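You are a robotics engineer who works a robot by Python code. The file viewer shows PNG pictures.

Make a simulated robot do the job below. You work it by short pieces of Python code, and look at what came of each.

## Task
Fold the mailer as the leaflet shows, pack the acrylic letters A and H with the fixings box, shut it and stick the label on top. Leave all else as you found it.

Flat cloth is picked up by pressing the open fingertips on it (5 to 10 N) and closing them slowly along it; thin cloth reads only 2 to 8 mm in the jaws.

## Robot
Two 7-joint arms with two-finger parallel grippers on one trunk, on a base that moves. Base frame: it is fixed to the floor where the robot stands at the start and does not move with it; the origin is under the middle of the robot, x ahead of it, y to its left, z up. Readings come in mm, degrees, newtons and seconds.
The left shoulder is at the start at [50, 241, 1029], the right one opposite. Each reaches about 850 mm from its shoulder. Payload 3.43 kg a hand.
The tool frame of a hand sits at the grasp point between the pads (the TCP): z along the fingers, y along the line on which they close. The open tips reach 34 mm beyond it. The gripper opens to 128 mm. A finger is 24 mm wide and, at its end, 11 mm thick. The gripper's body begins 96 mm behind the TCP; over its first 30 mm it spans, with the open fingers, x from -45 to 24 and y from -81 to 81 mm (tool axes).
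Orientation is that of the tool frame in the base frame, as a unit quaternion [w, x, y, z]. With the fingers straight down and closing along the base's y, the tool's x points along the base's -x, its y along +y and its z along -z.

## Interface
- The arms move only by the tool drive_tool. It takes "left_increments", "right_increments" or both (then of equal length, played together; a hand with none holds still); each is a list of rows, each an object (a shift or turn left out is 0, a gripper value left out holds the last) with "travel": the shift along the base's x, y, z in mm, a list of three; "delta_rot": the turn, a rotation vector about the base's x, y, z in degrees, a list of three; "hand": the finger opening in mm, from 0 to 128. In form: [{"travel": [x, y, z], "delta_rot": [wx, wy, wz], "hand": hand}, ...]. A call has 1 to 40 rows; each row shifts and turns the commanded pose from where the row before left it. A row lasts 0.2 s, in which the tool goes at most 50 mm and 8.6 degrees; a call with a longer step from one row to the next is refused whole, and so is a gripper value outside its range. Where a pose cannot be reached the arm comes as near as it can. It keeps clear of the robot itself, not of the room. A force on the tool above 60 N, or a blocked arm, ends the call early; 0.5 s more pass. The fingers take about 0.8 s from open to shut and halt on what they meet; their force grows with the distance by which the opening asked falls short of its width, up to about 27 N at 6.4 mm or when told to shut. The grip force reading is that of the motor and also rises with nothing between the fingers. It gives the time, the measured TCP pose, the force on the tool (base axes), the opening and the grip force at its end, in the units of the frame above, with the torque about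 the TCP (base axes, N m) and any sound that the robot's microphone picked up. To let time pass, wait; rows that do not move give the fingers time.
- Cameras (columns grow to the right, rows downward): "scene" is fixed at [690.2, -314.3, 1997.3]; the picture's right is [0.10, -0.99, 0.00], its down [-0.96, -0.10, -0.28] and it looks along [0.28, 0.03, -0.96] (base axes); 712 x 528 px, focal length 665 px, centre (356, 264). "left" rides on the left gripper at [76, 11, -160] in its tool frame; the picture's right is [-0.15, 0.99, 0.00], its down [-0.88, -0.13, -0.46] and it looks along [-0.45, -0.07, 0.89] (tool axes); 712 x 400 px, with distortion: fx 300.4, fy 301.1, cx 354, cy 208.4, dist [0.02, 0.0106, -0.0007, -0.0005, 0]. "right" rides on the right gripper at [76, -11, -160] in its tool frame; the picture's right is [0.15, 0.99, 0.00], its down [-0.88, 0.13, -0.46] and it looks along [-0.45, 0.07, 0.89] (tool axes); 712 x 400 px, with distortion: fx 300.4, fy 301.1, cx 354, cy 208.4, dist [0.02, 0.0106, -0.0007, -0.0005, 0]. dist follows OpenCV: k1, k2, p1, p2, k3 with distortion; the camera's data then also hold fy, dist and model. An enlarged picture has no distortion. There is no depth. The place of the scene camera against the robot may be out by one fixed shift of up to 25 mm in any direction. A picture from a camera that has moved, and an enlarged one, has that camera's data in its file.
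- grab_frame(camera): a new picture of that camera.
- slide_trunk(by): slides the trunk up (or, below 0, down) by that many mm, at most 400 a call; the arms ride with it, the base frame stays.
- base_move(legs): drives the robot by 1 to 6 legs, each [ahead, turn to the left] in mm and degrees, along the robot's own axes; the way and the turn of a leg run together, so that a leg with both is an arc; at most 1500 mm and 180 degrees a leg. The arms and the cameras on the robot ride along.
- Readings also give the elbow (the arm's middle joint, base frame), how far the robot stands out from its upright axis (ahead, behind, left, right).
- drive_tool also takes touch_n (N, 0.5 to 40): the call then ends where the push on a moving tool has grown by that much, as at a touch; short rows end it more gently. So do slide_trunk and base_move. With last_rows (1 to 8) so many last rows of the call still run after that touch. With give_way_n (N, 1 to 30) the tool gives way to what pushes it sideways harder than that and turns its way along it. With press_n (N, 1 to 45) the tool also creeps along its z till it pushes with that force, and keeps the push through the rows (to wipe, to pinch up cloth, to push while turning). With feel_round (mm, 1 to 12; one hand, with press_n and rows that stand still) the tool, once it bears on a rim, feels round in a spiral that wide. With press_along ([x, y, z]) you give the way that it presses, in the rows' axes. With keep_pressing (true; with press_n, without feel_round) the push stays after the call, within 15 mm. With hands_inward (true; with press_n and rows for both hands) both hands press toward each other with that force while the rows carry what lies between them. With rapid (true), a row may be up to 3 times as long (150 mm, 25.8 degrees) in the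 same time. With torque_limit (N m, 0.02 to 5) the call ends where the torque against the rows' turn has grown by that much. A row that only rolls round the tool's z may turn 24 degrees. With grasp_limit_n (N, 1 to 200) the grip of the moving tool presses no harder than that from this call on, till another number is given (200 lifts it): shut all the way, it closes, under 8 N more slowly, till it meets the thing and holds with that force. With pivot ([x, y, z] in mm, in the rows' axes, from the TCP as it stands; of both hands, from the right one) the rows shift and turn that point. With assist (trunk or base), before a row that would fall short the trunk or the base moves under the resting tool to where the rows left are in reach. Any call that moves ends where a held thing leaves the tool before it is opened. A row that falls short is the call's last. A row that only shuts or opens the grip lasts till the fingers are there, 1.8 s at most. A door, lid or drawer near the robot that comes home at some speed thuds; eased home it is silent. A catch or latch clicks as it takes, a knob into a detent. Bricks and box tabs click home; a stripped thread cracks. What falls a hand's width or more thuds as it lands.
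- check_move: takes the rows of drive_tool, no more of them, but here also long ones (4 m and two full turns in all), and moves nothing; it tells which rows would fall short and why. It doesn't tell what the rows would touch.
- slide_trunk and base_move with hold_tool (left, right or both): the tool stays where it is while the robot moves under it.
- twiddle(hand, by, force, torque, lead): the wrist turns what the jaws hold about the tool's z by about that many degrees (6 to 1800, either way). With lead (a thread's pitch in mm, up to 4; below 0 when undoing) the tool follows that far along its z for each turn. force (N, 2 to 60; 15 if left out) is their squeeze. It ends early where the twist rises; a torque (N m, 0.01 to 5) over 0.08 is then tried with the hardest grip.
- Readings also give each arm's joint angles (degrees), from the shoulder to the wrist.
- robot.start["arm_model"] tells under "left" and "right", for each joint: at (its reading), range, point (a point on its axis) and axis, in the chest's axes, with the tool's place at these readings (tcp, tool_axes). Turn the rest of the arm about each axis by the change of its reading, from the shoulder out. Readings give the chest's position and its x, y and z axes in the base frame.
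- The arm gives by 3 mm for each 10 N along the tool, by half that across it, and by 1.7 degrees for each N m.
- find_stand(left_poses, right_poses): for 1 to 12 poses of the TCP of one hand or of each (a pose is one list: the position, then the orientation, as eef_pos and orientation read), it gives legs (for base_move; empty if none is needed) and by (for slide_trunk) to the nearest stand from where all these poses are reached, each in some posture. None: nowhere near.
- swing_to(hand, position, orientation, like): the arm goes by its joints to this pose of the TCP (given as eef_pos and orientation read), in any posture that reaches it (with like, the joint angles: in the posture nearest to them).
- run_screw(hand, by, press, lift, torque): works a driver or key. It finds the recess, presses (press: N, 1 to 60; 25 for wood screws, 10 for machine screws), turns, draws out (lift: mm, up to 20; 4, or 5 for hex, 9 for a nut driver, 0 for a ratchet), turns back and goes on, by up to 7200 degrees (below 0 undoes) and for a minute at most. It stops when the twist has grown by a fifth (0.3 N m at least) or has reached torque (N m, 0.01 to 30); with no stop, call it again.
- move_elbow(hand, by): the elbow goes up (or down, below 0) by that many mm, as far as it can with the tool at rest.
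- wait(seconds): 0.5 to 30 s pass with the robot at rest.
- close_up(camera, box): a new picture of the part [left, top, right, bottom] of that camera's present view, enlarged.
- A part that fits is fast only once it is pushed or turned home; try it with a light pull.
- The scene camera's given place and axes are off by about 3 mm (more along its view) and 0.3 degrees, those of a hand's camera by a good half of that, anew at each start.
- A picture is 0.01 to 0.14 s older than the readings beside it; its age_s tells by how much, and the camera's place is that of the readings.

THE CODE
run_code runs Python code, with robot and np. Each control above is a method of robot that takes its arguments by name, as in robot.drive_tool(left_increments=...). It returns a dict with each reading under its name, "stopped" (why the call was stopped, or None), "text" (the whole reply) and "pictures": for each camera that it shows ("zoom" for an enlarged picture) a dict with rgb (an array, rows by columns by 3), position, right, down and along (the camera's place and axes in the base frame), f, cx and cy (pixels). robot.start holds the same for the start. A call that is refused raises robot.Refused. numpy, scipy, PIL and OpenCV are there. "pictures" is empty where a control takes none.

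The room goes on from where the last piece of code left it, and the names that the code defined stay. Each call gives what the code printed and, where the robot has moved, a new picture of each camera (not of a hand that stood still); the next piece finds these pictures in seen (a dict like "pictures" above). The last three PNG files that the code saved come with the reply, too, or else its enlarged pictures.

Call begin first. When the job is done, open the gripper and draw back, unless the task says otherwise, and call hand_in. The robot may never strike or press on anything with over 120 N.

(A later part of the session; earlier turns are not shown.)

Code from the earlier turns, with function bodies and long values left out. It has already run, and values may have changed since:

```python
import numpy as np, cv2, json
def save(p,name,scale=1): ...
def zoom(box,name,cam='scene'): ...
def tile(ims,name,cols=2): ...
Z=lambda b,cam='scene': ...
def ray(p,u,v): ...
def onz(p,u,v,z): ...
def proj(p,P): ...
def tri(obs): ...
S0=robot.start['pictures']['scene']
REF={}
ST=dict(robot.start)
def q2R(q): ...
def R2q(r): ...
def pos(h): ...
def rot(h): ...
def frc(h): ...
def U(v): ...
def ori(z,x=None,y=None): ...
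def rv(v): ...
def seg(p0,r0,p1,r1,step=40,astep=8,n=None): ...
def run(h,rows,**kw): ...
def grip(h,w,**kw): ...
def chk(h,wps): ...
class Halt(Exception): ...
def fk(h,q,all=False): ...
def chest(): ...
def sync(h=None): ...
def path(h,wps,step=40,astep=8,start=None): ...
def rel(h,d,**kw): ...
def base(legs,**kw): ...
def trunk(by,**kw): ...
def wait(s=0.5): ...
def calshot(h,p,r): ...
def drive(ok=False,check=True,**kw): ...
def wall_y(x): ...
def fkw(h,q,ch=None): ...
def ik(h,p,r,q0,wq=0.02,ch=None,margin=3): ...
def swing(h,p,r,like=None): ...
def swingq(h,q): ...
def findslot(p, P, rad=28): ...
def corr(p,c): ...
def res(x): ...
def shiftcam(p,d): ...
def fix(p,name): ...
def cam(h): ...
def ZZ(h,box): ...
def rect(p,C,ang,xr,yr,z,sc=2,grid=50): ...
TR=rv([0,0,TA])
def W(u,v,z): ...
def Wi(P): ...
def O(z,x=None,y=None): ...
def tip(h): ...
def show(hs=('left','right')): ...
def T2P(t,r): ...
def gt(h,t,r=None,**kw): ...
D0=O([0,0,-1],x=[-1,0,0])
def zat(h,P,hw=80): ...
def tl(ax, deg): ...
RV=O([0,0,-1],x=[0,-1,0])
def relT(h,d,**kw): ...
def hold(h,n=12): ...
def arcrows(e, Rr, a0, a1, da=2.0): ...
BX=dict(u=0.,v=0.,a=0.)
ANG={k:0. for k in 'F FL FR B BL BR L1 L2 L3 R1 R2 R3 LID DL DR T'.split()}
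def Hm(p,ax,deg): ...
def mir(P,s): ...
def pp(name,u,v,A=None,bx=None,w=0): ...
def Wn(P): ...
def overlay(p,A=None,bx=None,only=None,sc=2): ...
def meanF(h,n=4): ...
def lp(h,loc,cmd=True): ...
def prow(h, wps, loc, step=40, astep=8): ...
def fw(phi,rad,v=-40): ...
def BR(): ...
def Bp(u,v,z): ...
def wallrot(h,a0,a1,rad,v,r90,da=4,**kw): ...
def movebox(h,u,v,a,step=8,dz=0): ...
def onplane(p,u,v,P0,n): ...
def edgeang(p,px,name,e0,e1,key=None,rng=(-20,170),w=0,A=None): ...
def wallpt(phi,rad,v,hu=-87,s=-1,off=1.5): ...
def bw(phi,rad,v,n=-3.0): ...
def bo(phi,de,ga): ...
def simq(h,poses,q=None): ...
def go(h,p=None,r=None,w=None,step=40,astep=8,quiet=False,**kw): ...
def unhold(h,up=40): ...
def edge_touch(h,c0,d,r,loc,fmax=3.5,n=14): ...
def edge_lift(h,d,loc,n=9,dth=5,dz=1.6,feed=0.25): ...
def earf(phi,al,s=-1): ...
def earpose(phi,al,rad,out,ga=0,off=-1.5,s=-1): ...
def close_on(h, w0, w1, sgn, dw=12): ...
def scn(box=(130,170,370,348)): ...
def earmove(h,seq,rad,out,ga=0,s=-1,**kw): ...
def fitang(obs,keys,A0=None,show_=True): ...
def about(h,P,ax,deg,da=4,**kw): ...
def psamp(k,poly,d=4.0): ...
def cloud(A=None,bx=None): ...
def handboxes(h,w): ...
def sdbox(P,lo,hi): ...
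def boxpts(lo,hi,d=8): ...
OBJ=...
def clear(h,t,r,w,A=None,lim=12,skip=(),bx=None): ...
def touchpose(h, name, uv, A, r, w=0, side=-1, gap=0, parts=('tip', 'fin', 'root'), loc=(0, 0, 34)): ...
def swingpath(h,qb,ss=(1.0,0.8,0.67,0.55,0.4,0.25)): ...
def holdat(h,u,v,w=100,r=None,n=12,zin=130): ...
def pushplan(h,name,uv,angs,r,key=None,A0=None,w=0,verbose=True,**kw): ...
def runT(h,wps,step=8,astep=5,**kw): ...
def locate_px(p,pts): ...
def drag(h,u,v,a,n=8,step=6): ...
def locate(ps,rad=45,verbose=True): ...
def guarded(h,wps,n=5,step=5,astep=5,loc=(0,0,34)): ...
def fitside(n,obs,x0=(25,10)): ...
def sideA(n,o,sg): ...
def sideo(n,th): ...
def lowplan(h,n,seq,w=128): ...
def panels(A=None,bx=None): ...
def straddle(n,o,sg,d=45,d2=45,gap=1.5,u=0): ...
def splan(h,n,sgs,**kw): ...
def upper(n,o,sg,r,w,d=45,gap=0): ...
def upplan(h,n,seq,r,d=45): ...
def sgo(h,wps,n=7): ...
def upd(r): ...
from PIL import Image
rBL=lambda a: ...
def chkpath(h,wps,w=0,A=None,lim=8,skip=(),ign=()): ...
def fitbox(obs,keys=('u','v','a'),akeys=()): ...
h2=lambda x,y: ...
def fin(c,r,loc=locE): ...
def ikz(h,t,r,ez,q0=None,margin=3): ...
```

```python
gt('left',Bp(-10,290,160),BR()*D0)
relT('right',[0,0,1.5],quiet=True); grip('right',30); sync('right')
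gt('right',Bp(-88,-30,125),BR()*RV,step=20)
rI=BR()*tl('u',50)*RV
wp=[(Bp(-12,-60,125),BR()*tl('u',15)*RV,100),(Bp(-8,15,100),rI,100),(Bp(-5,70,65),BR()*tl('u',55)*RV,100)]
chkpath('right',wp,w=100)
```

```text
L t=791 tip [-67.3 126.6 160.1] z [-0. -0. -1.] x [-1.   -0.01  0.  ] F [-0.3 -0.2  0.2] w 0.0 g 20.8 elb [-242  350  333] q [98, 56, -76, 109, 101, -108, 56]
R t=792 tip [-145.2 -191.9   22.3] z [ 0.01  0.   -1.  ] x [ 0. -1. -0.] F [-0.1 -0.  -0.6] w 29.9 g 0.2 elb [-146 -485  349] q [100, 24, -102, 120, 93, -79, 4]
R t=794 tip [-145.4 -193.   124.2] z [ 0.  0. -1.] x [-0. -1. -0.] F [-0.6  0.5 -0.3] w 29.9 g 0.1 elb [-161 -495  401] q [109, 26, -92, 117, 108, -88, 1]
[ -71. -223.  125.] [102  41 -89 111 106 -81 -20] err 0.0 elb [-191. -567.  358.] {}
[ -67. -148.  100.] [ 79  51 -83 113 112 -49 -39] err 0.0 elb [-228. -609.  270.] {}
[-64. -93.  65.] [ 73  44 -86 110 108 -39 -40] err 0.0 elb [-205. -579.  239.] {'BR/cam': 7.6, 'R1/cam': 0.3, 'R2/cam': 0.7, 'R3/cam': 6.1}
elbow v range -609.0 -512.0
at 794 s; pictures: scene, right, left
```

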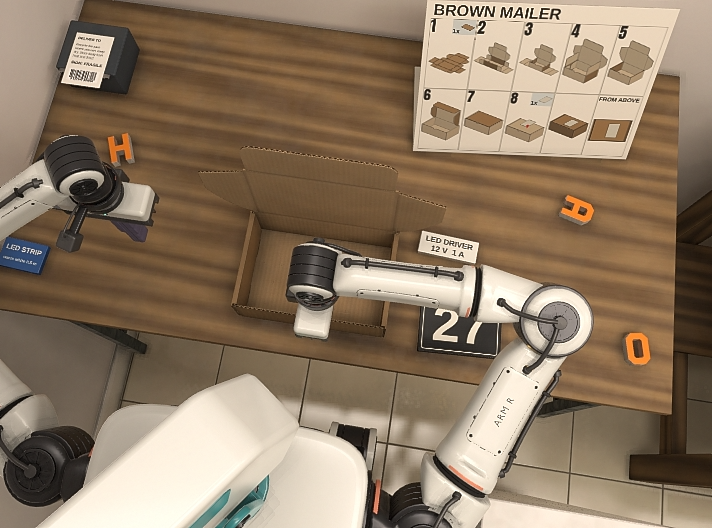

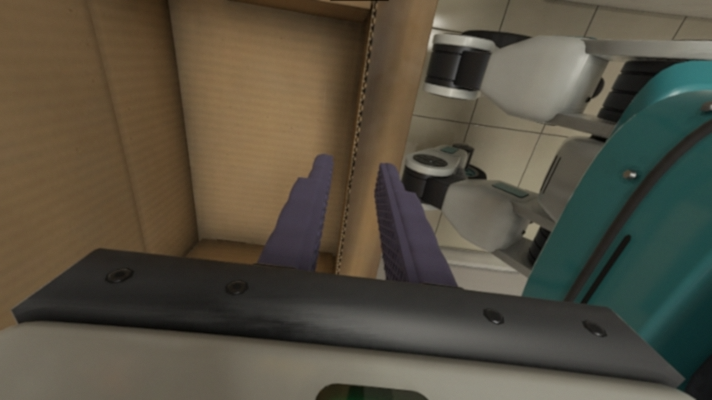

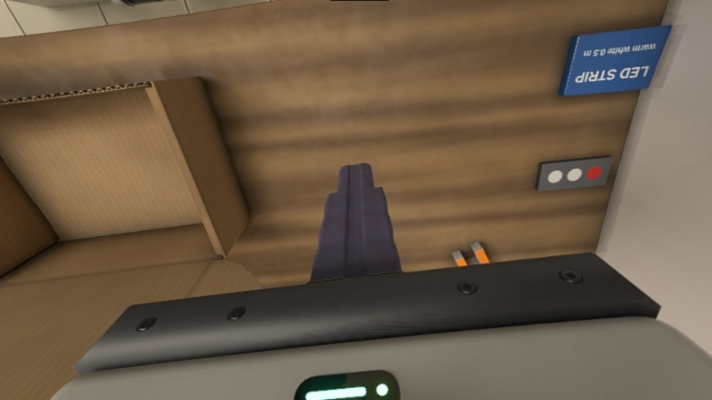

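```python
runT('right',wp[:2],step=25,astep=8)
runT('right',[(Bp(-6,55,88),rI)],step=15)
z=zat('right',W(*Bp(0,125,5)),hw=110); save(z,'a.png',2)
```

```text
R t=796 tip [ -68.  -148.2  100.7] z [ 0.01  0.77 -0.64] x [-0.   -0.64 -0.77] F [-0.6  0.4 -0.2] w 99.7 g 0.0 elb [-228 -610  276] q [80, 52, -85, 114, 113, -48, -40]
R t=797 tip [ -64.5 -106.6   86.9] z [ 0.    0.76 -0.64] x [-0.   -0.64 -0.76] F [-0.7  0.6  0.3] w 99.7 g 0.0 elb [-199 -583  269] q [80, 44, -86, 112, 107, -45, -34]
at 797 s; pictures: scene, right, a.png
```

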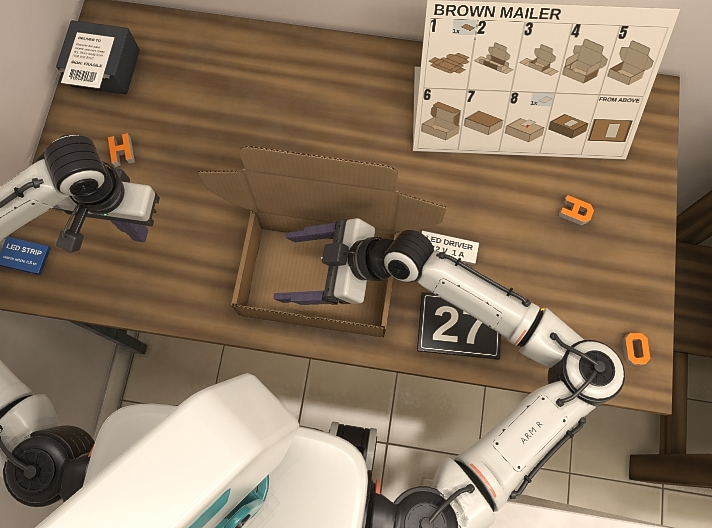

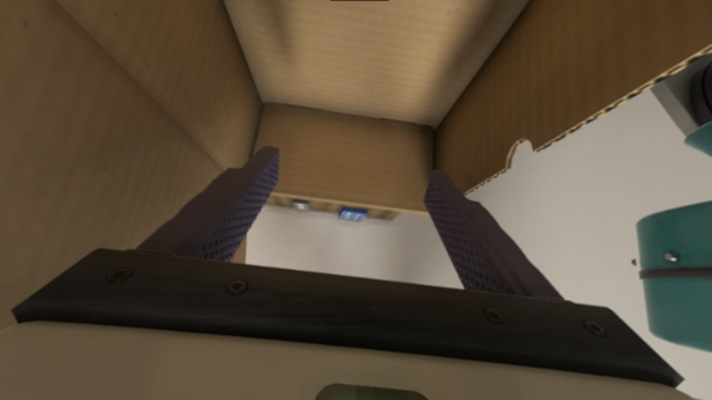

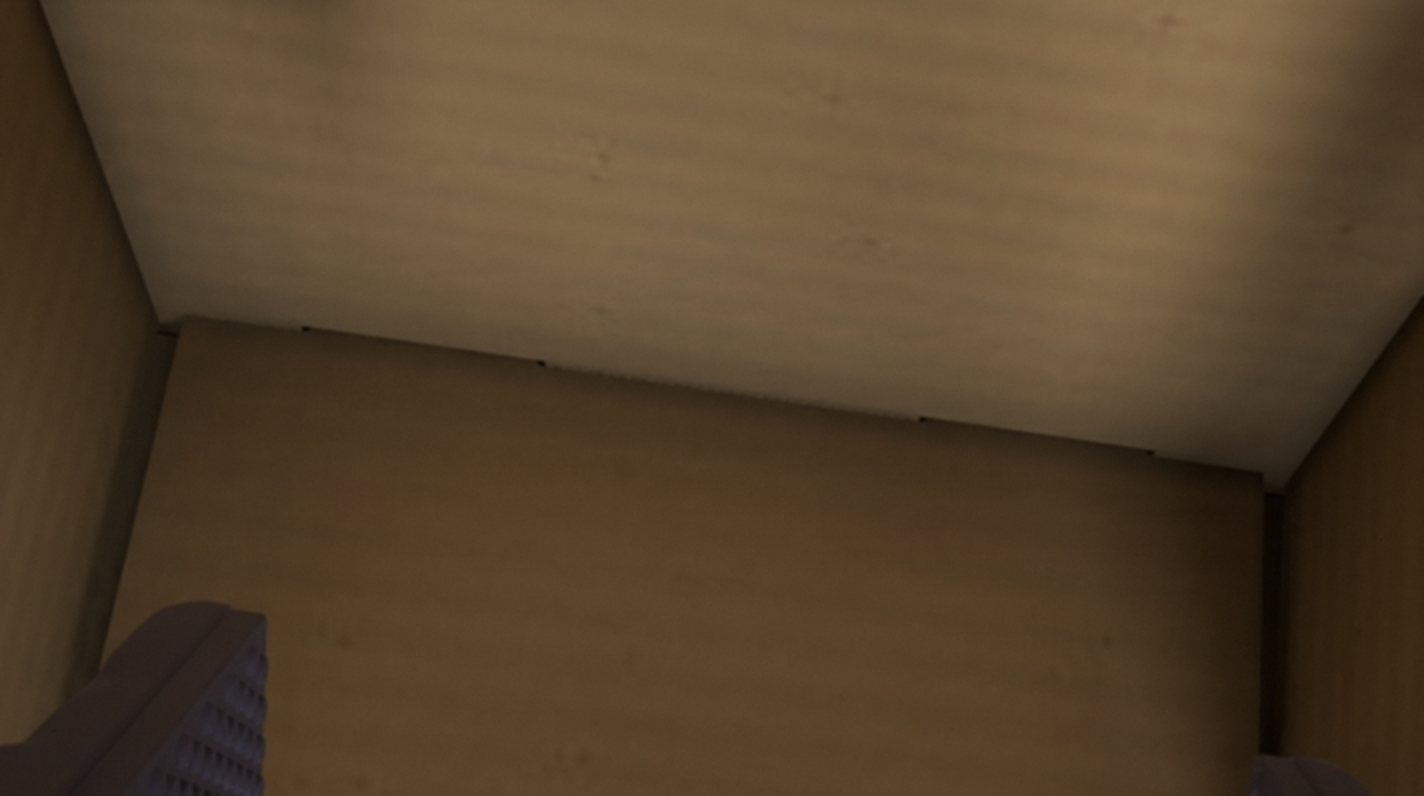

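```python
runT('right',[wp[1],wp[0]],step=25,astep=8)
gt('right',Bp(-30,-120,200),BR()*tl('z',-45)*D0,w=100,quiet=True)
gt('right',[-100,-400,200],D0)
print(type(S0), S0['rgb'].shape, REF.keys(), [ (k,type(v)) for k,v in REF.items()])
s0=fix(S0,'scene'); s1=cam('scene')
TCc=W(0,0,0)
def rT(p,ur,vr,z,sc=3,grid=20): return rect(p,TCc,-3.19,ur,vr,782+z,sc=sc,grid=grid)
a=rT(s0,(-180,80),(280,480),12); b=rT(s1,(-180,80),(280,480),12)
Image.fromarray(np.hstack([a,b])).save('a.png')
```

```text
R t=799 tip [ -70.6 -222.4  125.5] z [ 0.    0.26 -0.97] x [-0.01 -0.97 -0.26] F [ 1.3 -0.1 -0.3] w 99.7 g 0.0 elb [-193 -565  357] q [102, 41, -89, 110, 107, -81, -20]
R t=805 tip [ -99.  -399.4  198.4] z [-0.    0.01 -1.  ] x [-1. -0.  0.] F [-0.3  0.5  0.6] w 99.7 g 0.0 elb [-279 -630  396] q [121, 58, -96, 112, 113, -102, 56]
<class 'dict'> (528, 712, 3) dict_keys(['bl', 'bl2', 'br', 'br2', 'lid1', 'lid2', 'lidlow', 'left', 'full', 'right', 'lab']) [('bl', <class 'dict'>), ('bl2', <class 'dict'>), ('br', <class 'dict'>), ('br2', <class 'dict'>), ('lid1', <class 'dict'>), ('lid2', <class 'dict'>), ('lidlow', <class 'dict'>), ('left', <class 'dict'>), ('full', <class 'dict'>), ('right', <class 'dict'>), ('lab', <class 'dict'>)]
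at 805 s; pictures: scene, right, a.png
```

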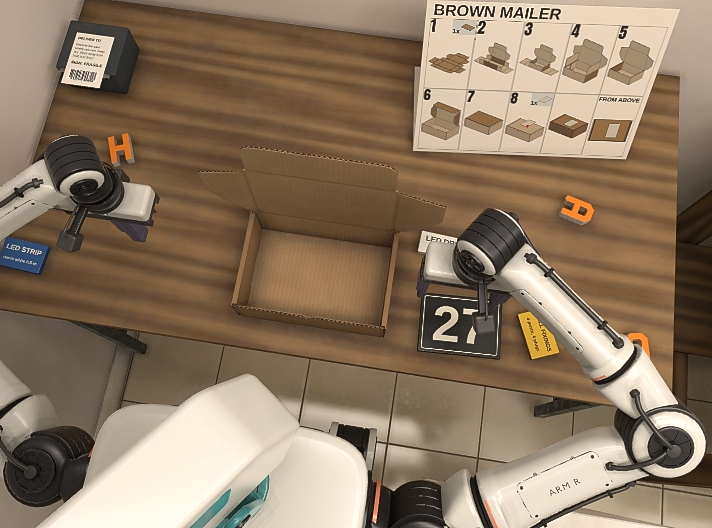

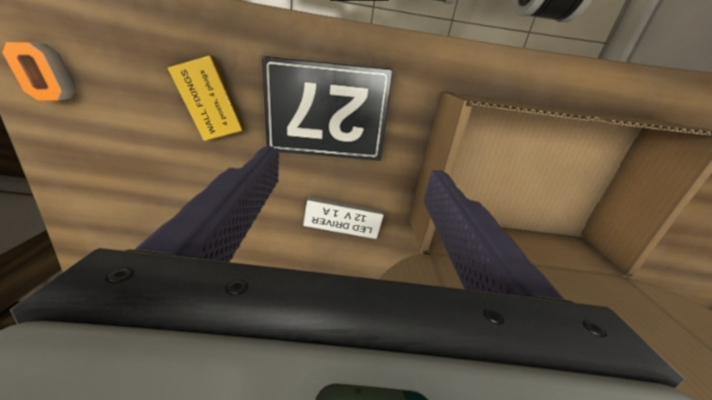

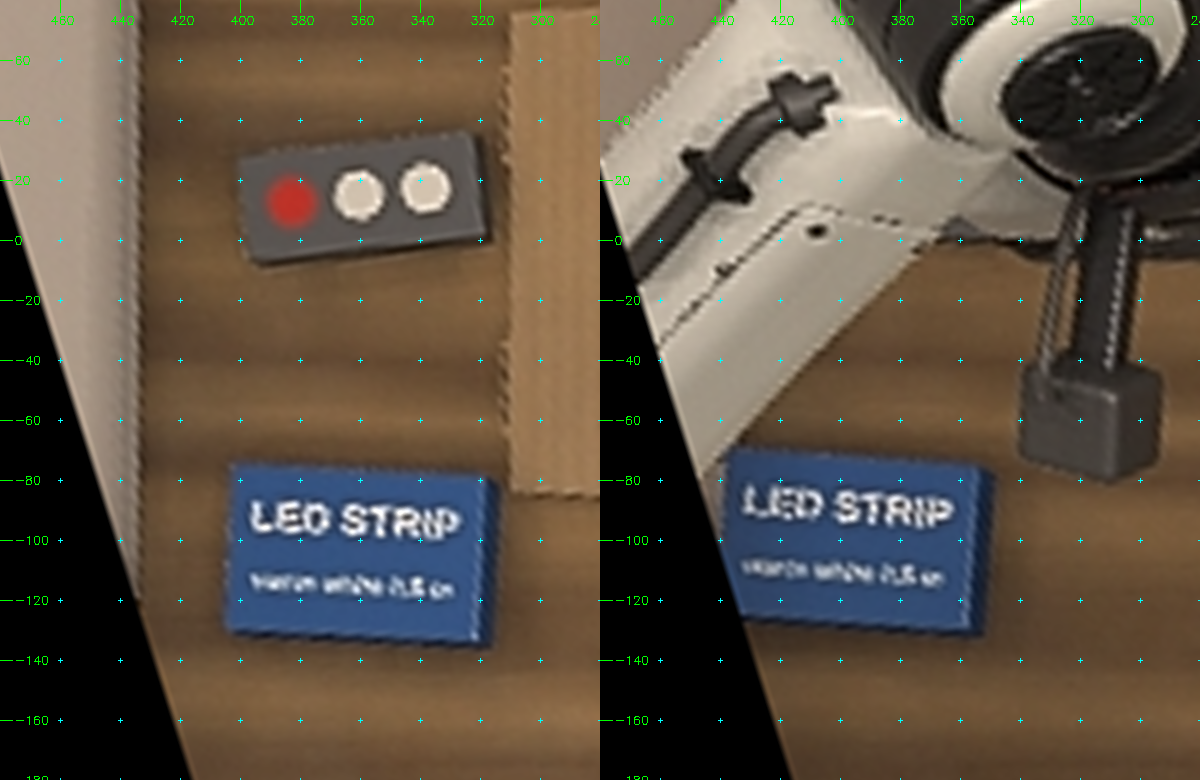

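```python
p_r0=cam('right')
wp=[([-60,-560,170],tl('v',-10)*D0),([110,-600,150],tl('v',-25)*D0)]
chkpath('right',wp,w=100)
wl=[([100,225,150],tl('v',-20)*D0,100)]
chkpath('left',wl,w=100)
```

```text
[ -60. -560.  170.] [119  80 -99 107  96 -99  28] err 0.0 elb [-366. -679.  341.] {}
[ 110. -600.  150.] [ 109   66 -101   81   90  -74   15] err 0.0 elb [-297. -654.  351.] {}
elbow v range -679.0 -640.0
[100. 225. 150.] [ 94  58 -78  88  82 -88  30] err 0.0 elb [-251.  357.  324.] {}
elbow v range 353.0 358.0
at 805 s; pictures: none, as the robot has not moved
```

```python
runT('right',wp[:1],step=35)
p_f=zat('right',W(-95,-578,10),hw=110); p_r1=cam('right')
runT('right',wp[1:],step=35)
p_a=zat('right',W(160,-630,10),hw=90); p_r2=cam('right')
runT('left',wl,step=35)
p_h=zat('left',W(143,268,10),hw=90)
s_r=scn((500,170,680,380)); s_l=scn((80,110,170,180))
Image.fromarray(np.vstack([np.hstack([p_f['rgb'][:398],p_a['rgb'][:398]]),np.hstack([p_h['rgb'][:398],cv2.resize(s_l['rgb'],(712,398))])])).save('a.png')
save(s_r,'b.png')
print(p_f['rgb'].shape,p_a['rgb'].shape,p_h['rgb'].shape,s_r['rgb'].shape,s_l['rgb'].shape)
```

```text
R t=806 tip [ -60.1 -559.6  170.5] z [ 0.17  0.01 -0.99] x [-0.99  0.01 -0.17] F [ 0.9  0.2 -0.3] w 99.7 g 0.2 elb [-367 -679  338] q [118, 80, -97, 106, 97, -99, 27]
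R t=808 tip [ 109.4 -599.6  149. ] z [ 0.42  0.   -0.91] x [-0.91 -0.   -0.42] F [ 0.2  0.2 -0.3] w 99.7 g 0.1 elb [-298 -654  352] q [111, 66, -103, 80, 92, -73, 14]
L t=809 tip [101.5 225.5 148.9] z [ 0.34  0.   -0.94] x [-0.94 -0.   -0.34] F [ 0.4 -0.1  0.5] w 99.9 g 0.1 elb [-248  353  322] q [94, 57, -78, 87, 81, -89, 30]
(398, 712, 3) (398, 712, 3) (398, 712, 3) (528, 712, 3) (528, 712, 3)
at 809 s; pictures: scene, right, left, a.png, b.png
```

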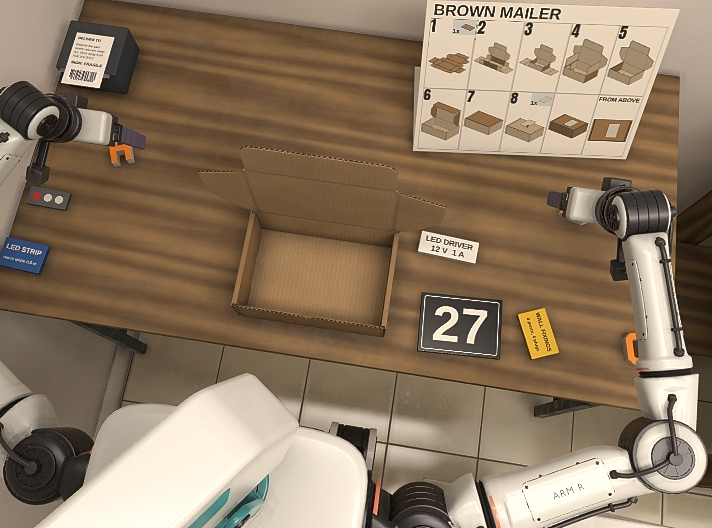

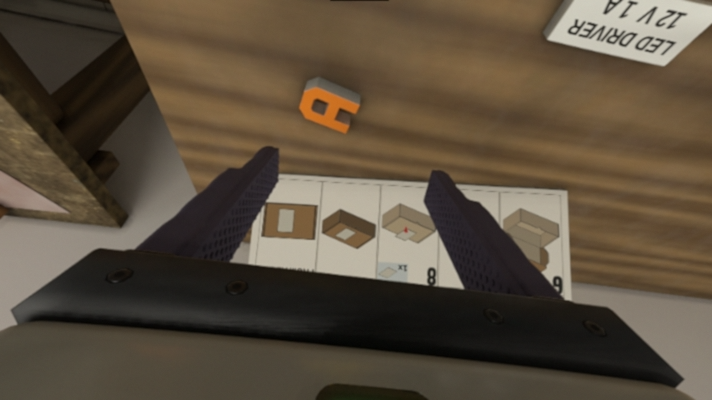

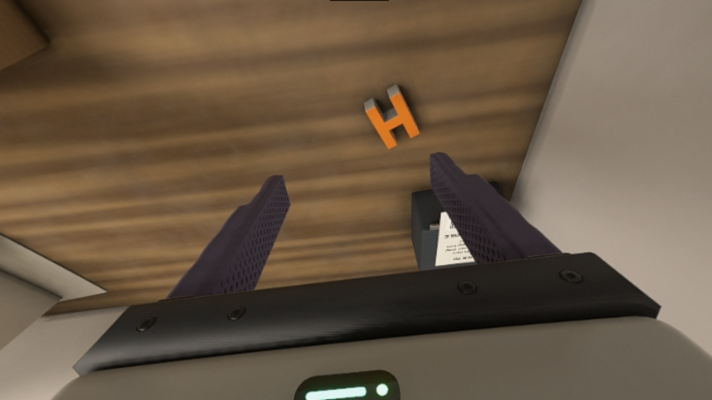

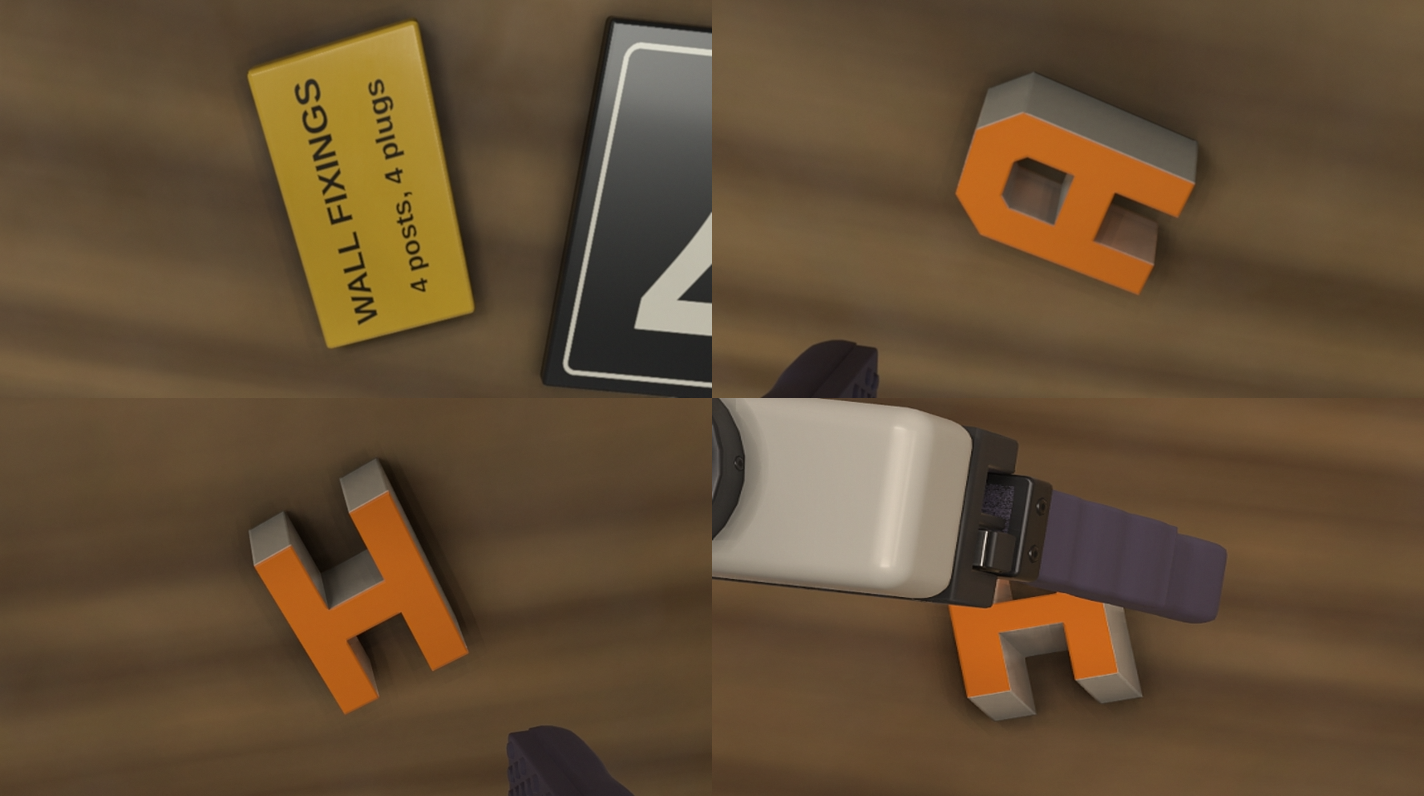

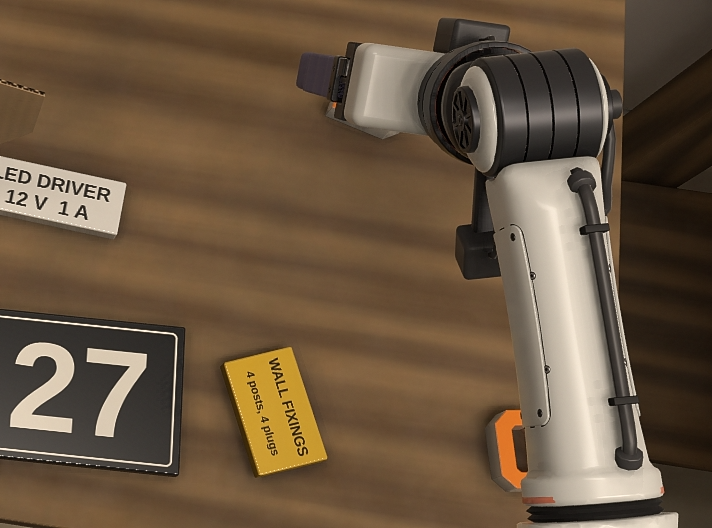

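```python
def topz(p,b,t):
    B=Wi(onz(p,*b,779)); zs=np.arange(0,45,0.25); d=[np.linalg.norm(Wi(onz(p,*t,782+z))[:2]-B[:2]) for z in zs]; return zs[int(np.argmin(d))],min(d)
print('H',topz(p_h,(250,133),(254,168)),topz(p_h,(378,60),(388,93)))
print('A',topz(p_a,(322,72),(311,113)),topz(p_a,(486,141),(483,181)))
def quad(p,pts,z):
    P=np.array([Wi(onz(p,*q,782+z))[:2] for q in pts]); (c,wh,an)=cv2.minAreaRect(P.astype(np.float32)); 
    bx=cv2.boxPoints((c,wh,an)); e=[bx[1]-bx[0],bx[2]-bx[1]]; e.sort(key=lambda x:-np.linalg.norm(x)); a=np.degrees(np.arctan2(e[0][1],e[0][0])); a=(a+90)%180-90
    print(P.round(1).tolist(),'\n centre',np.round(c,1),'size',np.round(sorted(wh)[::-1],1),'long axis angle %.1f'%a); return np.array(c),a
fq=[(248,73),(417,24),(474,311),(329,348)]; fs=[(327,459),(259,474),(226,363),(291,347)]
for a,b in zip([(248,73),(417,24),(474,311),(329,348)],[(327,459),(259,474),(226,363),(291,347)]):
    P,e=tri([(p_f,*a),(s_r,*b)]); print(Wi(P),e)
```

```text
H (np.float64(16.25), np.float64(0.4424903264693382)) (np.float64(15.75), np.float64(0.3189629845367859))
A (np.float64(16.75), np.float64(0.1560940152234144)) (np.float64(15.75), np.float64(0.10783681203335814))
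[-126.2 -613.5   17.7] [1.9, 1.9]
[-144.5 -566.8   16.1] [1.6, 1.6]
[ -70.  -535.5   23.4] [0.7, 0.7]
[ -51.6 -580.6   25.5] [0.5, 0.5]
at 809 s; pictures: none, as the robot has not moved
```

```python
cH,aH=quad(p_h,[(254,168),(388,93),(467,254),(346,316)],16.3)
cA,aA=quad(p_a,[(311,113),(483,181),(427,294),(268,235),(245,193),(264,128)],16.3)
cF,aF=quad(p_f,fq,20)
quad(s_r,fs,20)
s=scn((140,135,460,372)); Image.fromarray(overlay(s)).save('c.png')
```

```text
[[125.7, 240.4], [110.5, 276.8], [162.6, 298.2], [178.1, 262.4]] 
 centre [144.2 269.6] size [56.9 39.4] long axis angle 22.8
[[133.1, -642.2], [144.8, -596.8], [183.7, -607.2], [171.7, -652.7], [159.3, -658.9], [139.3, -653.9]] 
 centre [ 157.  -629.4] size [56.6 40.3] long axis angle 75.2
[[-124.8, -612.3], [-143.2, -566.2], [-68.2, -535.2], [-49.2, -581.0]] 
 centre [ -96.5 -573.7] size [81.9 49.7] long axis angle 22.5
[[-128.4, -613.6], [-146.7, -566.5], [-69.9, -536.1], [-50.7, -581.8]] 
 centre [ -99.1 -574.3] size [84.  50.5] long axis angle 22.3
at 809 s; pictures: c.png
```

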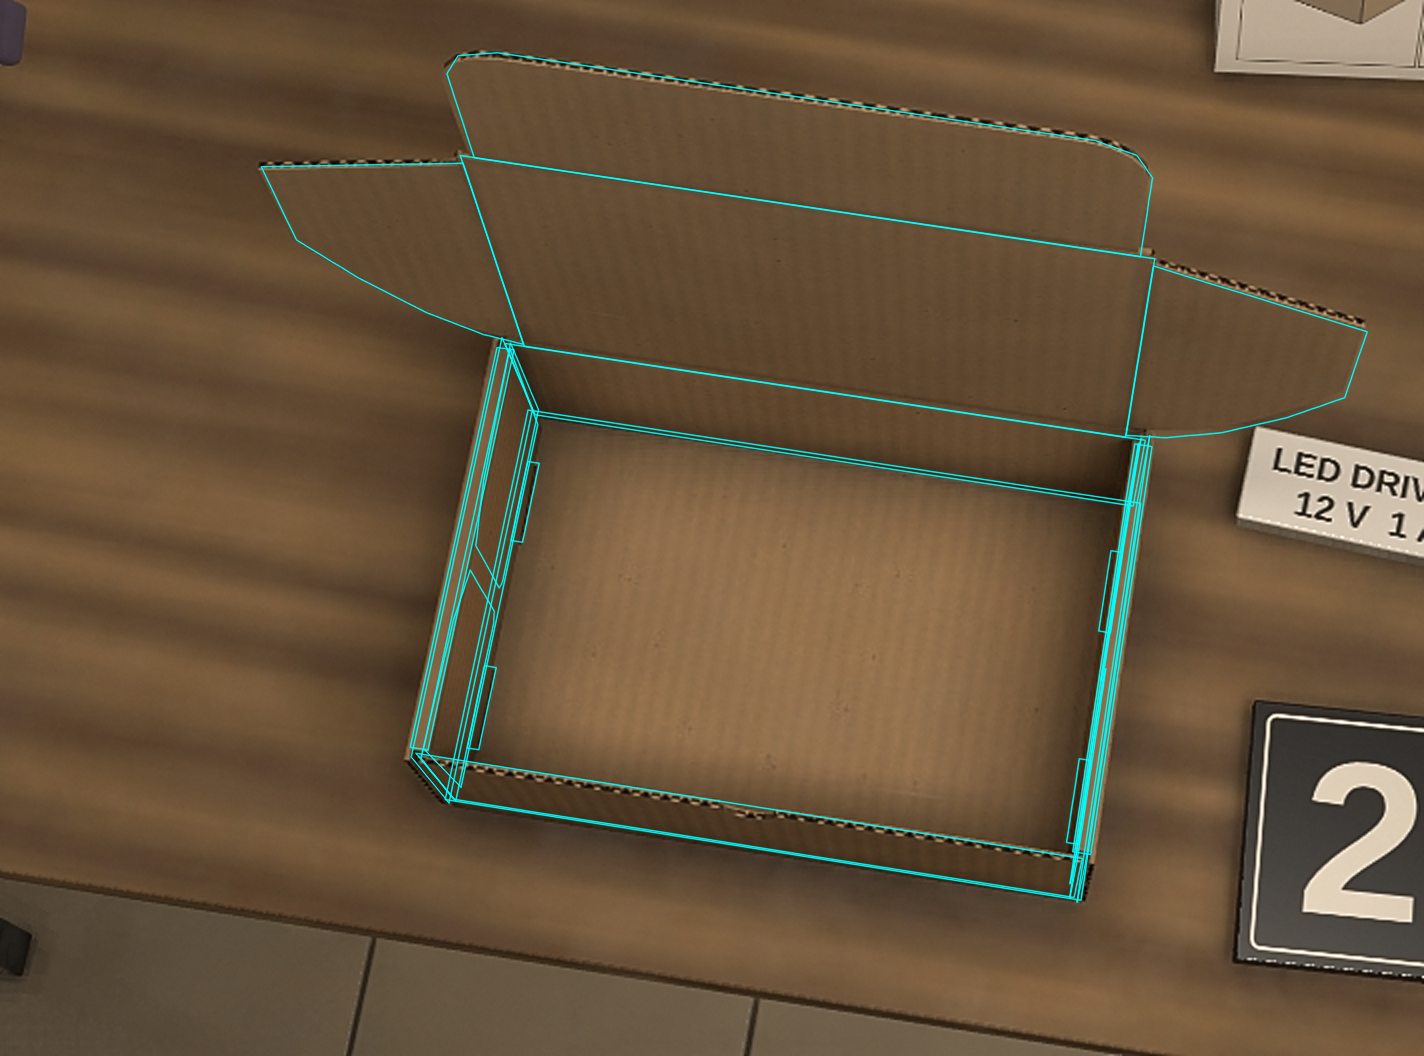

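```python
BX.update(u=-58.8,v=-162.8,a=0.1); ANG.update(F=88.5,B=89.5,LID=-2.5)
OBJ['H']=boxpts([110,238,-3],[180,299,17])
OBJ['O']=boxpts([-130,-785,-3],[-60,-730,17])
rF=tl('z',22.4)*tl('v',-5)*D0; tF=np.array([-97,-573.8,4.0])
rH=tl('z',22.8)*tl('v',-22)*D0; tH=np.array([144.2+2,269.6+1,4.5])
print('F'); chkpath('right',[(tF+[0,0,120],rF,70),(tF,rF),(tF+[0,0,130],rF),(Bp(5,0,140),BR()*tl('v',-5)*D0),(Bp(5,0,7),BR()*tl('v',-5)*D0,64)],w=70)
print('H'); chkpath('left',[(tH+[0,0,80],rH,62),(tH,rH),(tH+[-100,-60,130],rH),(Bp(-10,200,140),BR()*tl('v',-22)*D0),(Bp(5,68,140),BR()*tl('v',-22)*D0),(Bp(5,68,7.5),BR()*tl('v',-22)*D0,54)],w=62,skip=('H',))
for nm,r in (('long',tl('z',-14.8)*tl('v',-22)*D0),('short',tl('z',-14.8)*tl('u',-20)*RV),('short35',tl('z',-14.8)*tl('u',-35)*RV)):
    print(nm); chkpath('right',[([157,-629.4,80],r,76),([157,-629.4,4.5],r)],w=76)
```

```text
F
[ -97. -574.  124.] [ 117   85 -102  109   97  -98    2] err 0.0 elb [-393. -684.  322.] {}
[ -97. -574.    4.] [ 106   87 -112  111   88  -78    2] err 0.0 elb [-399. -686.  308.] {'table/tip+': 6.0}
[ -97. -574.  134.] [ 118   85 -102  109   98 -100    2] err 0.0 elb [-391. -684.  325.] {}
[ -54. -163.  140.] [114  18 -99  99 107 -85  79] err 0.0 elb [-156. -453.  424.] {}
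[ -54. -163.    7.] [ 102   16 -109  102   93  -72   84] err 0.0 elb [-136. -445.  362.] {'base/tip+': 6.0}
elbow v range -686.0 -445.0
H
[146. 271.  84.] [ 88  52 -81  77  71 -82  48] err 0.0 elb [-226.  338.  302.] {}
[146. 271.   4.] [ 80  52 -84  76  68 -72  50] err 0.0 elb [-228.  337.  273.] {'table/tip+': 3.0}
[ 46. 211. 134.] [ 92  61 -78 106  74 -94  66] err 0.0 elb [-265.  367.  317.] {}
[-69.  37. 140.] [ 95  49 -76 132  82 -98  81] err 0.0 elb [-216.  328.  329.] {}
[-54. -95. 140.] [  97   22  -80  117   79 -100   93] err 0.0 elb [-139.  202.  344.] {}
[-54. -95.   8.] [ 84  23 -94 119  60 -90  97] err 0.0 elb [-140.  205.  274.] {'base/tip+': 3.1, 'table/tip+': 6.0}
elbow v range 202.0 367.0
long
[ 157. -629.   80.] [ 102   54 -106   62   90  -67   23] err 0.0 elb [-241. -618.  340.] {}
[ 157. -629.    4.] [  94   54 -107   61   90  -58   25] err 0.0 elb [-236. -616.  312.] {'table/tip+': 3.0}
elbow v range -647.0 -616.0
short
[ 157. -629.   80.] [  94   18 -111    8   90  -89  -87] err 16.1 elb [-134. -457.  320.] {'leaf/body': -18.2}
[ 157. -629.    4.] [  87   18 -111    8   91  -82  -85] err 16.9 elb [-134. -457.  282.] {'leaf/body': -20.0, 'table/tip+': 3.4}
elbow v range -642.0 -457.0
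short35
[ 157. -629.   80.] [  91   12 -118    8   83  -89  -81] err 17.6 elb [-127. -427.  304.] {'leaf/body': -25.9, 'leaf/wrist': -18.1}
[ 157. -629.    4.] [  84   12 -118    8   83  -83  -78] err 20.9 elb [-130. -427.  267.] {'leaf/body': -25.9, 'leaf/wrist': -26.0, 'table/tip-': 0.6}
elbow v range -640.0 -427.0
at 809 s; pictures: none, as the robot has not moved
```

```python
rA=tl('z',-14.8)*tl('v',-22)*D0; tA=np.array([157+1.4,-629.4-0.4,4.5])
zA=TR.inv().apply(rA.apply([0,0,1])); zH=TR.inv().apply(rH.apply([0,0,1]))
gt('right',tA-zA*50,rA,w=78)
tH=np.array([144.2+1.3,269.6+0.5,4.5])
gt('left',tH-zH*50,rH,w=62)
def mark(p,Ps,sc=1):
    im=p['rgb'].copy()
    for P in Ps:
        uv=proj(p,W(*P))[0]; cv2.drawMarker(im,(int(uv[0]),int(uv[1])),(0,255,255),cv2.MARKER_CROSS,12)
    return im
za=zat('right',W(*cA,16),hw=110); zh=zat('left',W(*cH,16),hw=110)
def corners(c,a,L,Wd,z): return [[*(c+rv([0,0,a]).apply([i*L/2,j*Wd/2,0])[:2]),z] for i in(-1,1) for j in(-1,1)]
Image.fromarray(np.hstack([mark(za,corners(cA,aA,56.6,40.3,16.3)),mark(zh,corners(cH,aH,56.9,39.4,16.3))])).save('a.png')
```

```text
R t=810 tip [ 139.3 -624.3   50.5] z [ 0.36 -0.1  -0.93] x [-0.9   0.24 -0.37] F [-0.4  0.9  0.5] w 77.7 g 0.0 elb [-256 -633  326] q [98, 58, -105, 70, 87, -65, 28]
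L t=811 tip [130.1 262.7  52.2] z [ 0.34  0.15 -0.93] x [-0.85 -0.37 -0.37] F [-0.1 -0.2 -0.4] w 61.8 g 0.1 elb [-234  346  291] q [84, 54, -82, 82, 69, -79, 52]
at 811 s; pictures: scene, right, left, a.png
```

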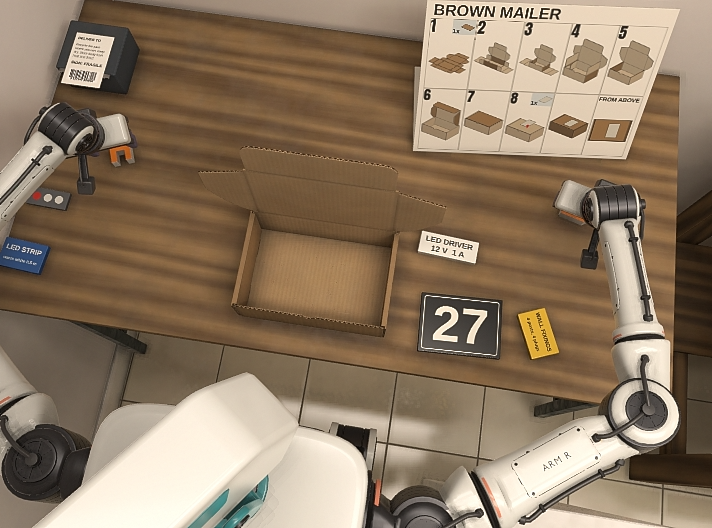

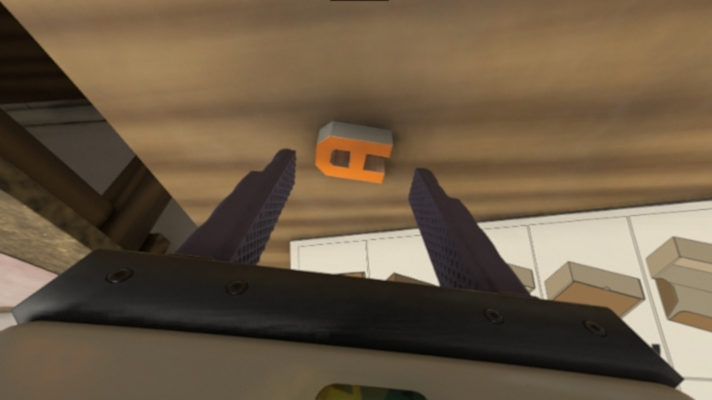

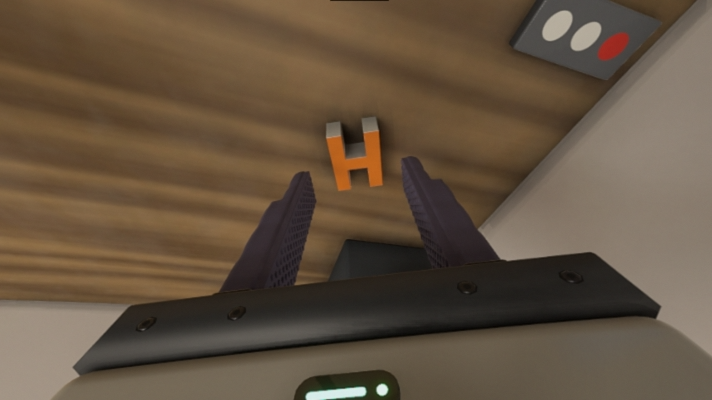

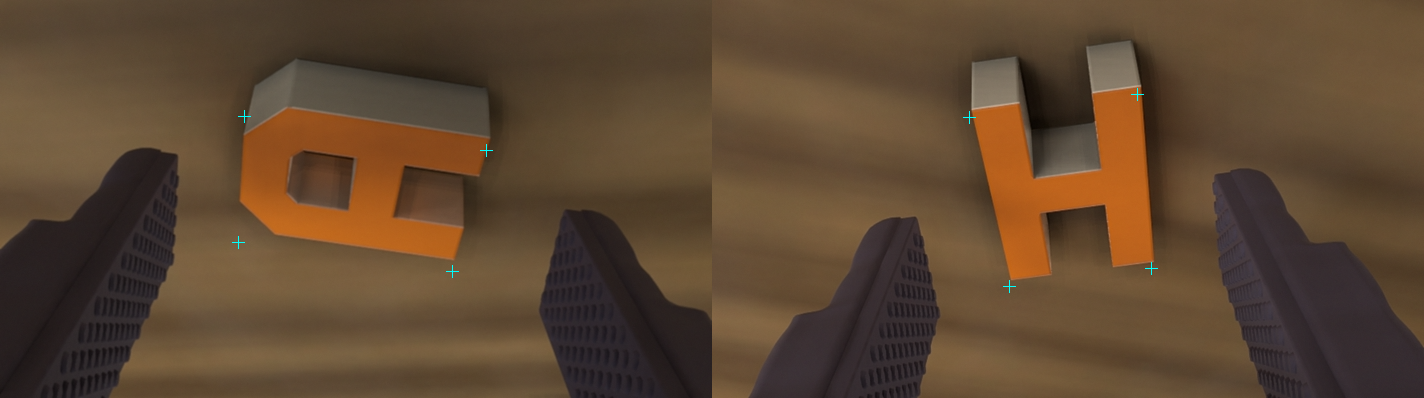

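```python
print(topz(za,(297,59),(288,107)),topz(za,(487,89),(489,136)))
cA2,aA2=quad(za,[(288,107),(489,136),(453,260),(276,234),(240,201),(244,135)],16.3)
cH2,aH2=quad(zh,[(260,110),(429,86),(442,261),(299,279)],16.3)
tA=np.array([cA2[0]+1.4,cA2[1]-0.4,4.5]); rA=tl('z',aA2-90)*tl('v',-22)*D0
guarded('right',[(tA,rA)],n=4,step=8)
grip('right',0,grasp_limit_n=14); print(meanF('right'))
```

```text
(np.float64(16.25), np.float64(0.11486062543168951)) (np.float64(15.5), np.float64(0.05920565750218314))
[[128.6, -641.0], [140.6, -596.1], [179.6, -606.7], [166.9, -651.4], [155.2, -658.3], [135.4, -652.8]] 
 centre [ 152.7 -628.5] size [56.2 40.4] long axis angle 74.8
[[123.4, 240.6], [108.1, 276.7], [160.1, 298.5], [175.2, 262.1]] 
 centre [141.7 269.5] size [56.4 39.4] long axis angle 22.7
R t=814 tip [ 153.6 -627.8    2.5] z [ 0.36 -0.1  -0.93] x [-0.9   0.24 -0.37] F [-0.1 -0.  -1. ] w 77.7 g 0.1 elb [-238 -620  312] q [91, 54, -104, 63, 87, -58, 26]
R t=815 tip [ 153.7 -629.2    5.5] z [ 0.36 -0.1  -0.93] x [-0.89  0.25 -0.37] F [-0.5 -0.3  2.2] w 55.3 g 13.3 elb [-238 -621  311] q [92, 54, -104, 63, 87, -59, 26]
[-0.3 -1.5  2.8]
at 816 s; pictures: scene, right
```

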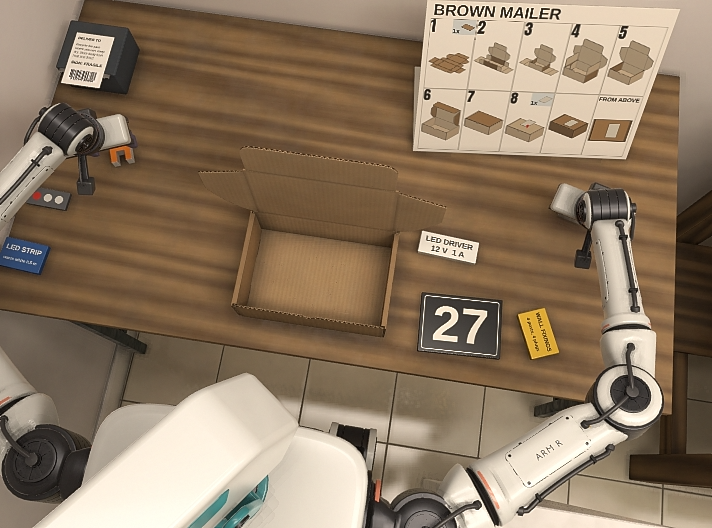

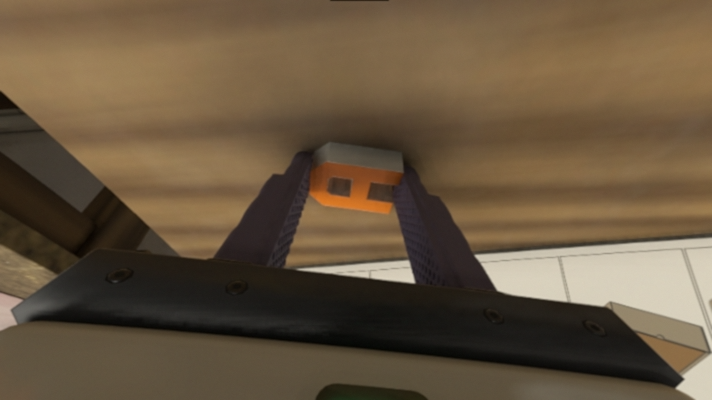

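```python
rP=BR()*tl('v',-22)*D0
wp=[(tA+[-15,3,60],rA),([20,-540,135],rP),(Bp(-20,-220,135),rP),(Bp(-20,-62,135),rP),(Bp(6,-62,60),rP),(Bp(6,-62,16),rP)]
chkpath('right',wp,w=56)
runT('right',wp[:1],step=15); print(ST['right_gripper_width'])
runT('right',wp[1:4],step=25)
guarded('right',wp[4:],n=4,step=10)
relT('right',[0,0,-14],step=1.5,touch_n=2.0); print(meanF('right'))
```

```text
[ 139. -626.   64.] [  99   58 -104   69   86  -66   28] err 0.0 elb [-257. -632.  334.] {}
[  20. -540.  135.] [ 110   76 -100  107   86  -79   31] err 0.0 elb [-346. -674.  341.] {}
[ -78. -383.  135.] [113  67 -98 136  86 -85  69] err 0.0 elb [-305. -656.  364.] {}
[ -79. -225.  135.] [112  32 -95 128  86 -86  96] err 0.0 elb [-178. -525.  411.] {}
[ -53. -225.   60.] [ 103   31 -104  125   73  -80   96] err 0.0 elb [-163. -519.  370.] {}
[ -53. -225.   16.] [  98   30 -108  124   66  -77   99] err 0.0 elb [-157. -515.  346.] {}
elbow v range -675.0 -515.0
R t=817 tip [ 138.3 -625.7   65.4] z [ 0.36 -0.1  -0.93] x [-0.89  0.25 -0.37] F [ 0.3 -0.2 -0.8] w 55.3 g 14.0 elb [-258 -631  333] q [98, 59, -102, 70, 86, -67, 28]
55.3
R t=822 tip [ -80.3 -223.2  135.1] z [ 0.37  0.   -0.93] x [-0.93 -0.   -0.37] F [-0.3  0.1 -0.1] w 55.3 g 13.5 elb [-177 -524  402] q [111, 32, -94, 127, 87, -87, 96]
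R t=828 tip [ -52.3 -225.3   17.2] z [ 0.38  0.   -0.93] x [-0.93 -0.   -0.38] F [ 0.5 -0.1 -0.1] w 55.3 g 13.1 elb [-155 -518  342] q [98, 30, -106, 124, 67, -78, 98]
  >> stopped in row 8 (right hand): the force on the tool changed by as much as was asked; the commanded pose now lies on the row's line, as far along as the tool got
R t=830 tip [ -53.9 -223.8    8.2] z [ 0.37  0.   -0.93] x [-0.93  0.   -0.37] F [0.1 0.7 0.8] w 55.3 g 13.7 elb [-158 -517  338] q [97, 30, -107, 124, 65, -78, 99]
[0.4 1.1 0.1]
at 831 s; pictures: scene, right
```

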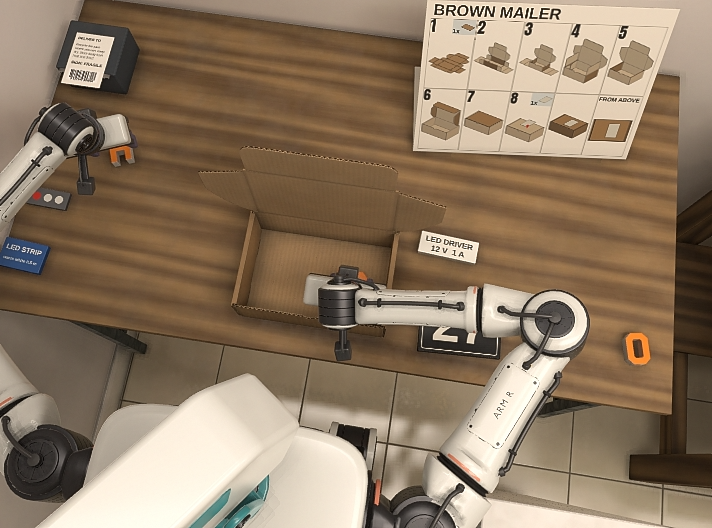

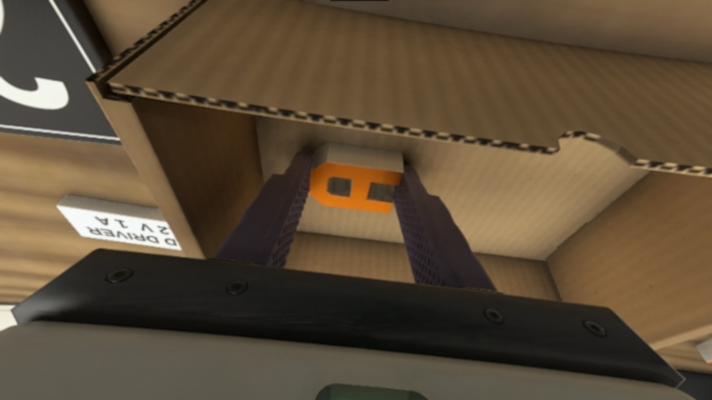

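```python
grip('right',70)
runT('right',[(Bp(-10,-62,70),rP),(Bp(-25,-62,140),rP)],step=20)
runT('right',[([-90,-400,160],tl('v',-10)*D0),([-97,-520,130],tl('z',-35)*D0)],step=35)
tH=np.array([cH2[0]+1.3,cH2[1]+0.5,5.0])
guarded('left',[(tH,rH)],n=4,step=8)
grip('left',0,grasp_limit_n=14); print(meanF('left'))
```

```text
R t=831 tip [ -53.8 -223.8    8.3] z [ 0.37  0.   -0.93] x [-0.93  0.   -0.37] F [ 0.4 -0.3  0.2] w 70.6 g 0.1 elb [-158 -517  338] q [97, 30, -107, 124, 65, -78, 99]
R t=833 tip [ -83.4 -227.   138.5] z [ 0.38 -0.   -0.93] x [-0.93 -0.01 -0.38] F [ 0.3 -0.1  0. ] w 70.6 g 0.0 elb [-179 -526  406] q [112, 32, -93, 128, 88, -88, 96]
R t=837 tip [ -95.6 -519.9  131.6] z [-0. -0. -1.] x [-0.82  0.58  0.  ] F [-0.2  0.4  0.6] w 70.6 g 0.1 elb [-348 -673  336] q [111, 76, -96, 111, 100, -102, 71]
L t=839 tip [144.2 268.4   5.1] z [ 0.34  0.15 -0.93] x [-0.85 -0.37 -0.37] F [-0.3  0.6  0. ] w 61.8 g 0.1 elb [-228  338  269] q [79, 52, -82, 77, 67, -74, 51]
L t=841 tip [143.3 270.2   5.7] z [ 0.34  0.15 -0.93] x [-0.85 -0.36 -0.37] F [0.1 0.4 0.8] w 38.4 g 12.6 elb [-228  338  269] q [79, 52, -82, 77, 67, -74, 50]
[-0.1  0.2 -0.3]
at 842 s; pictures: scene, right, left
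```

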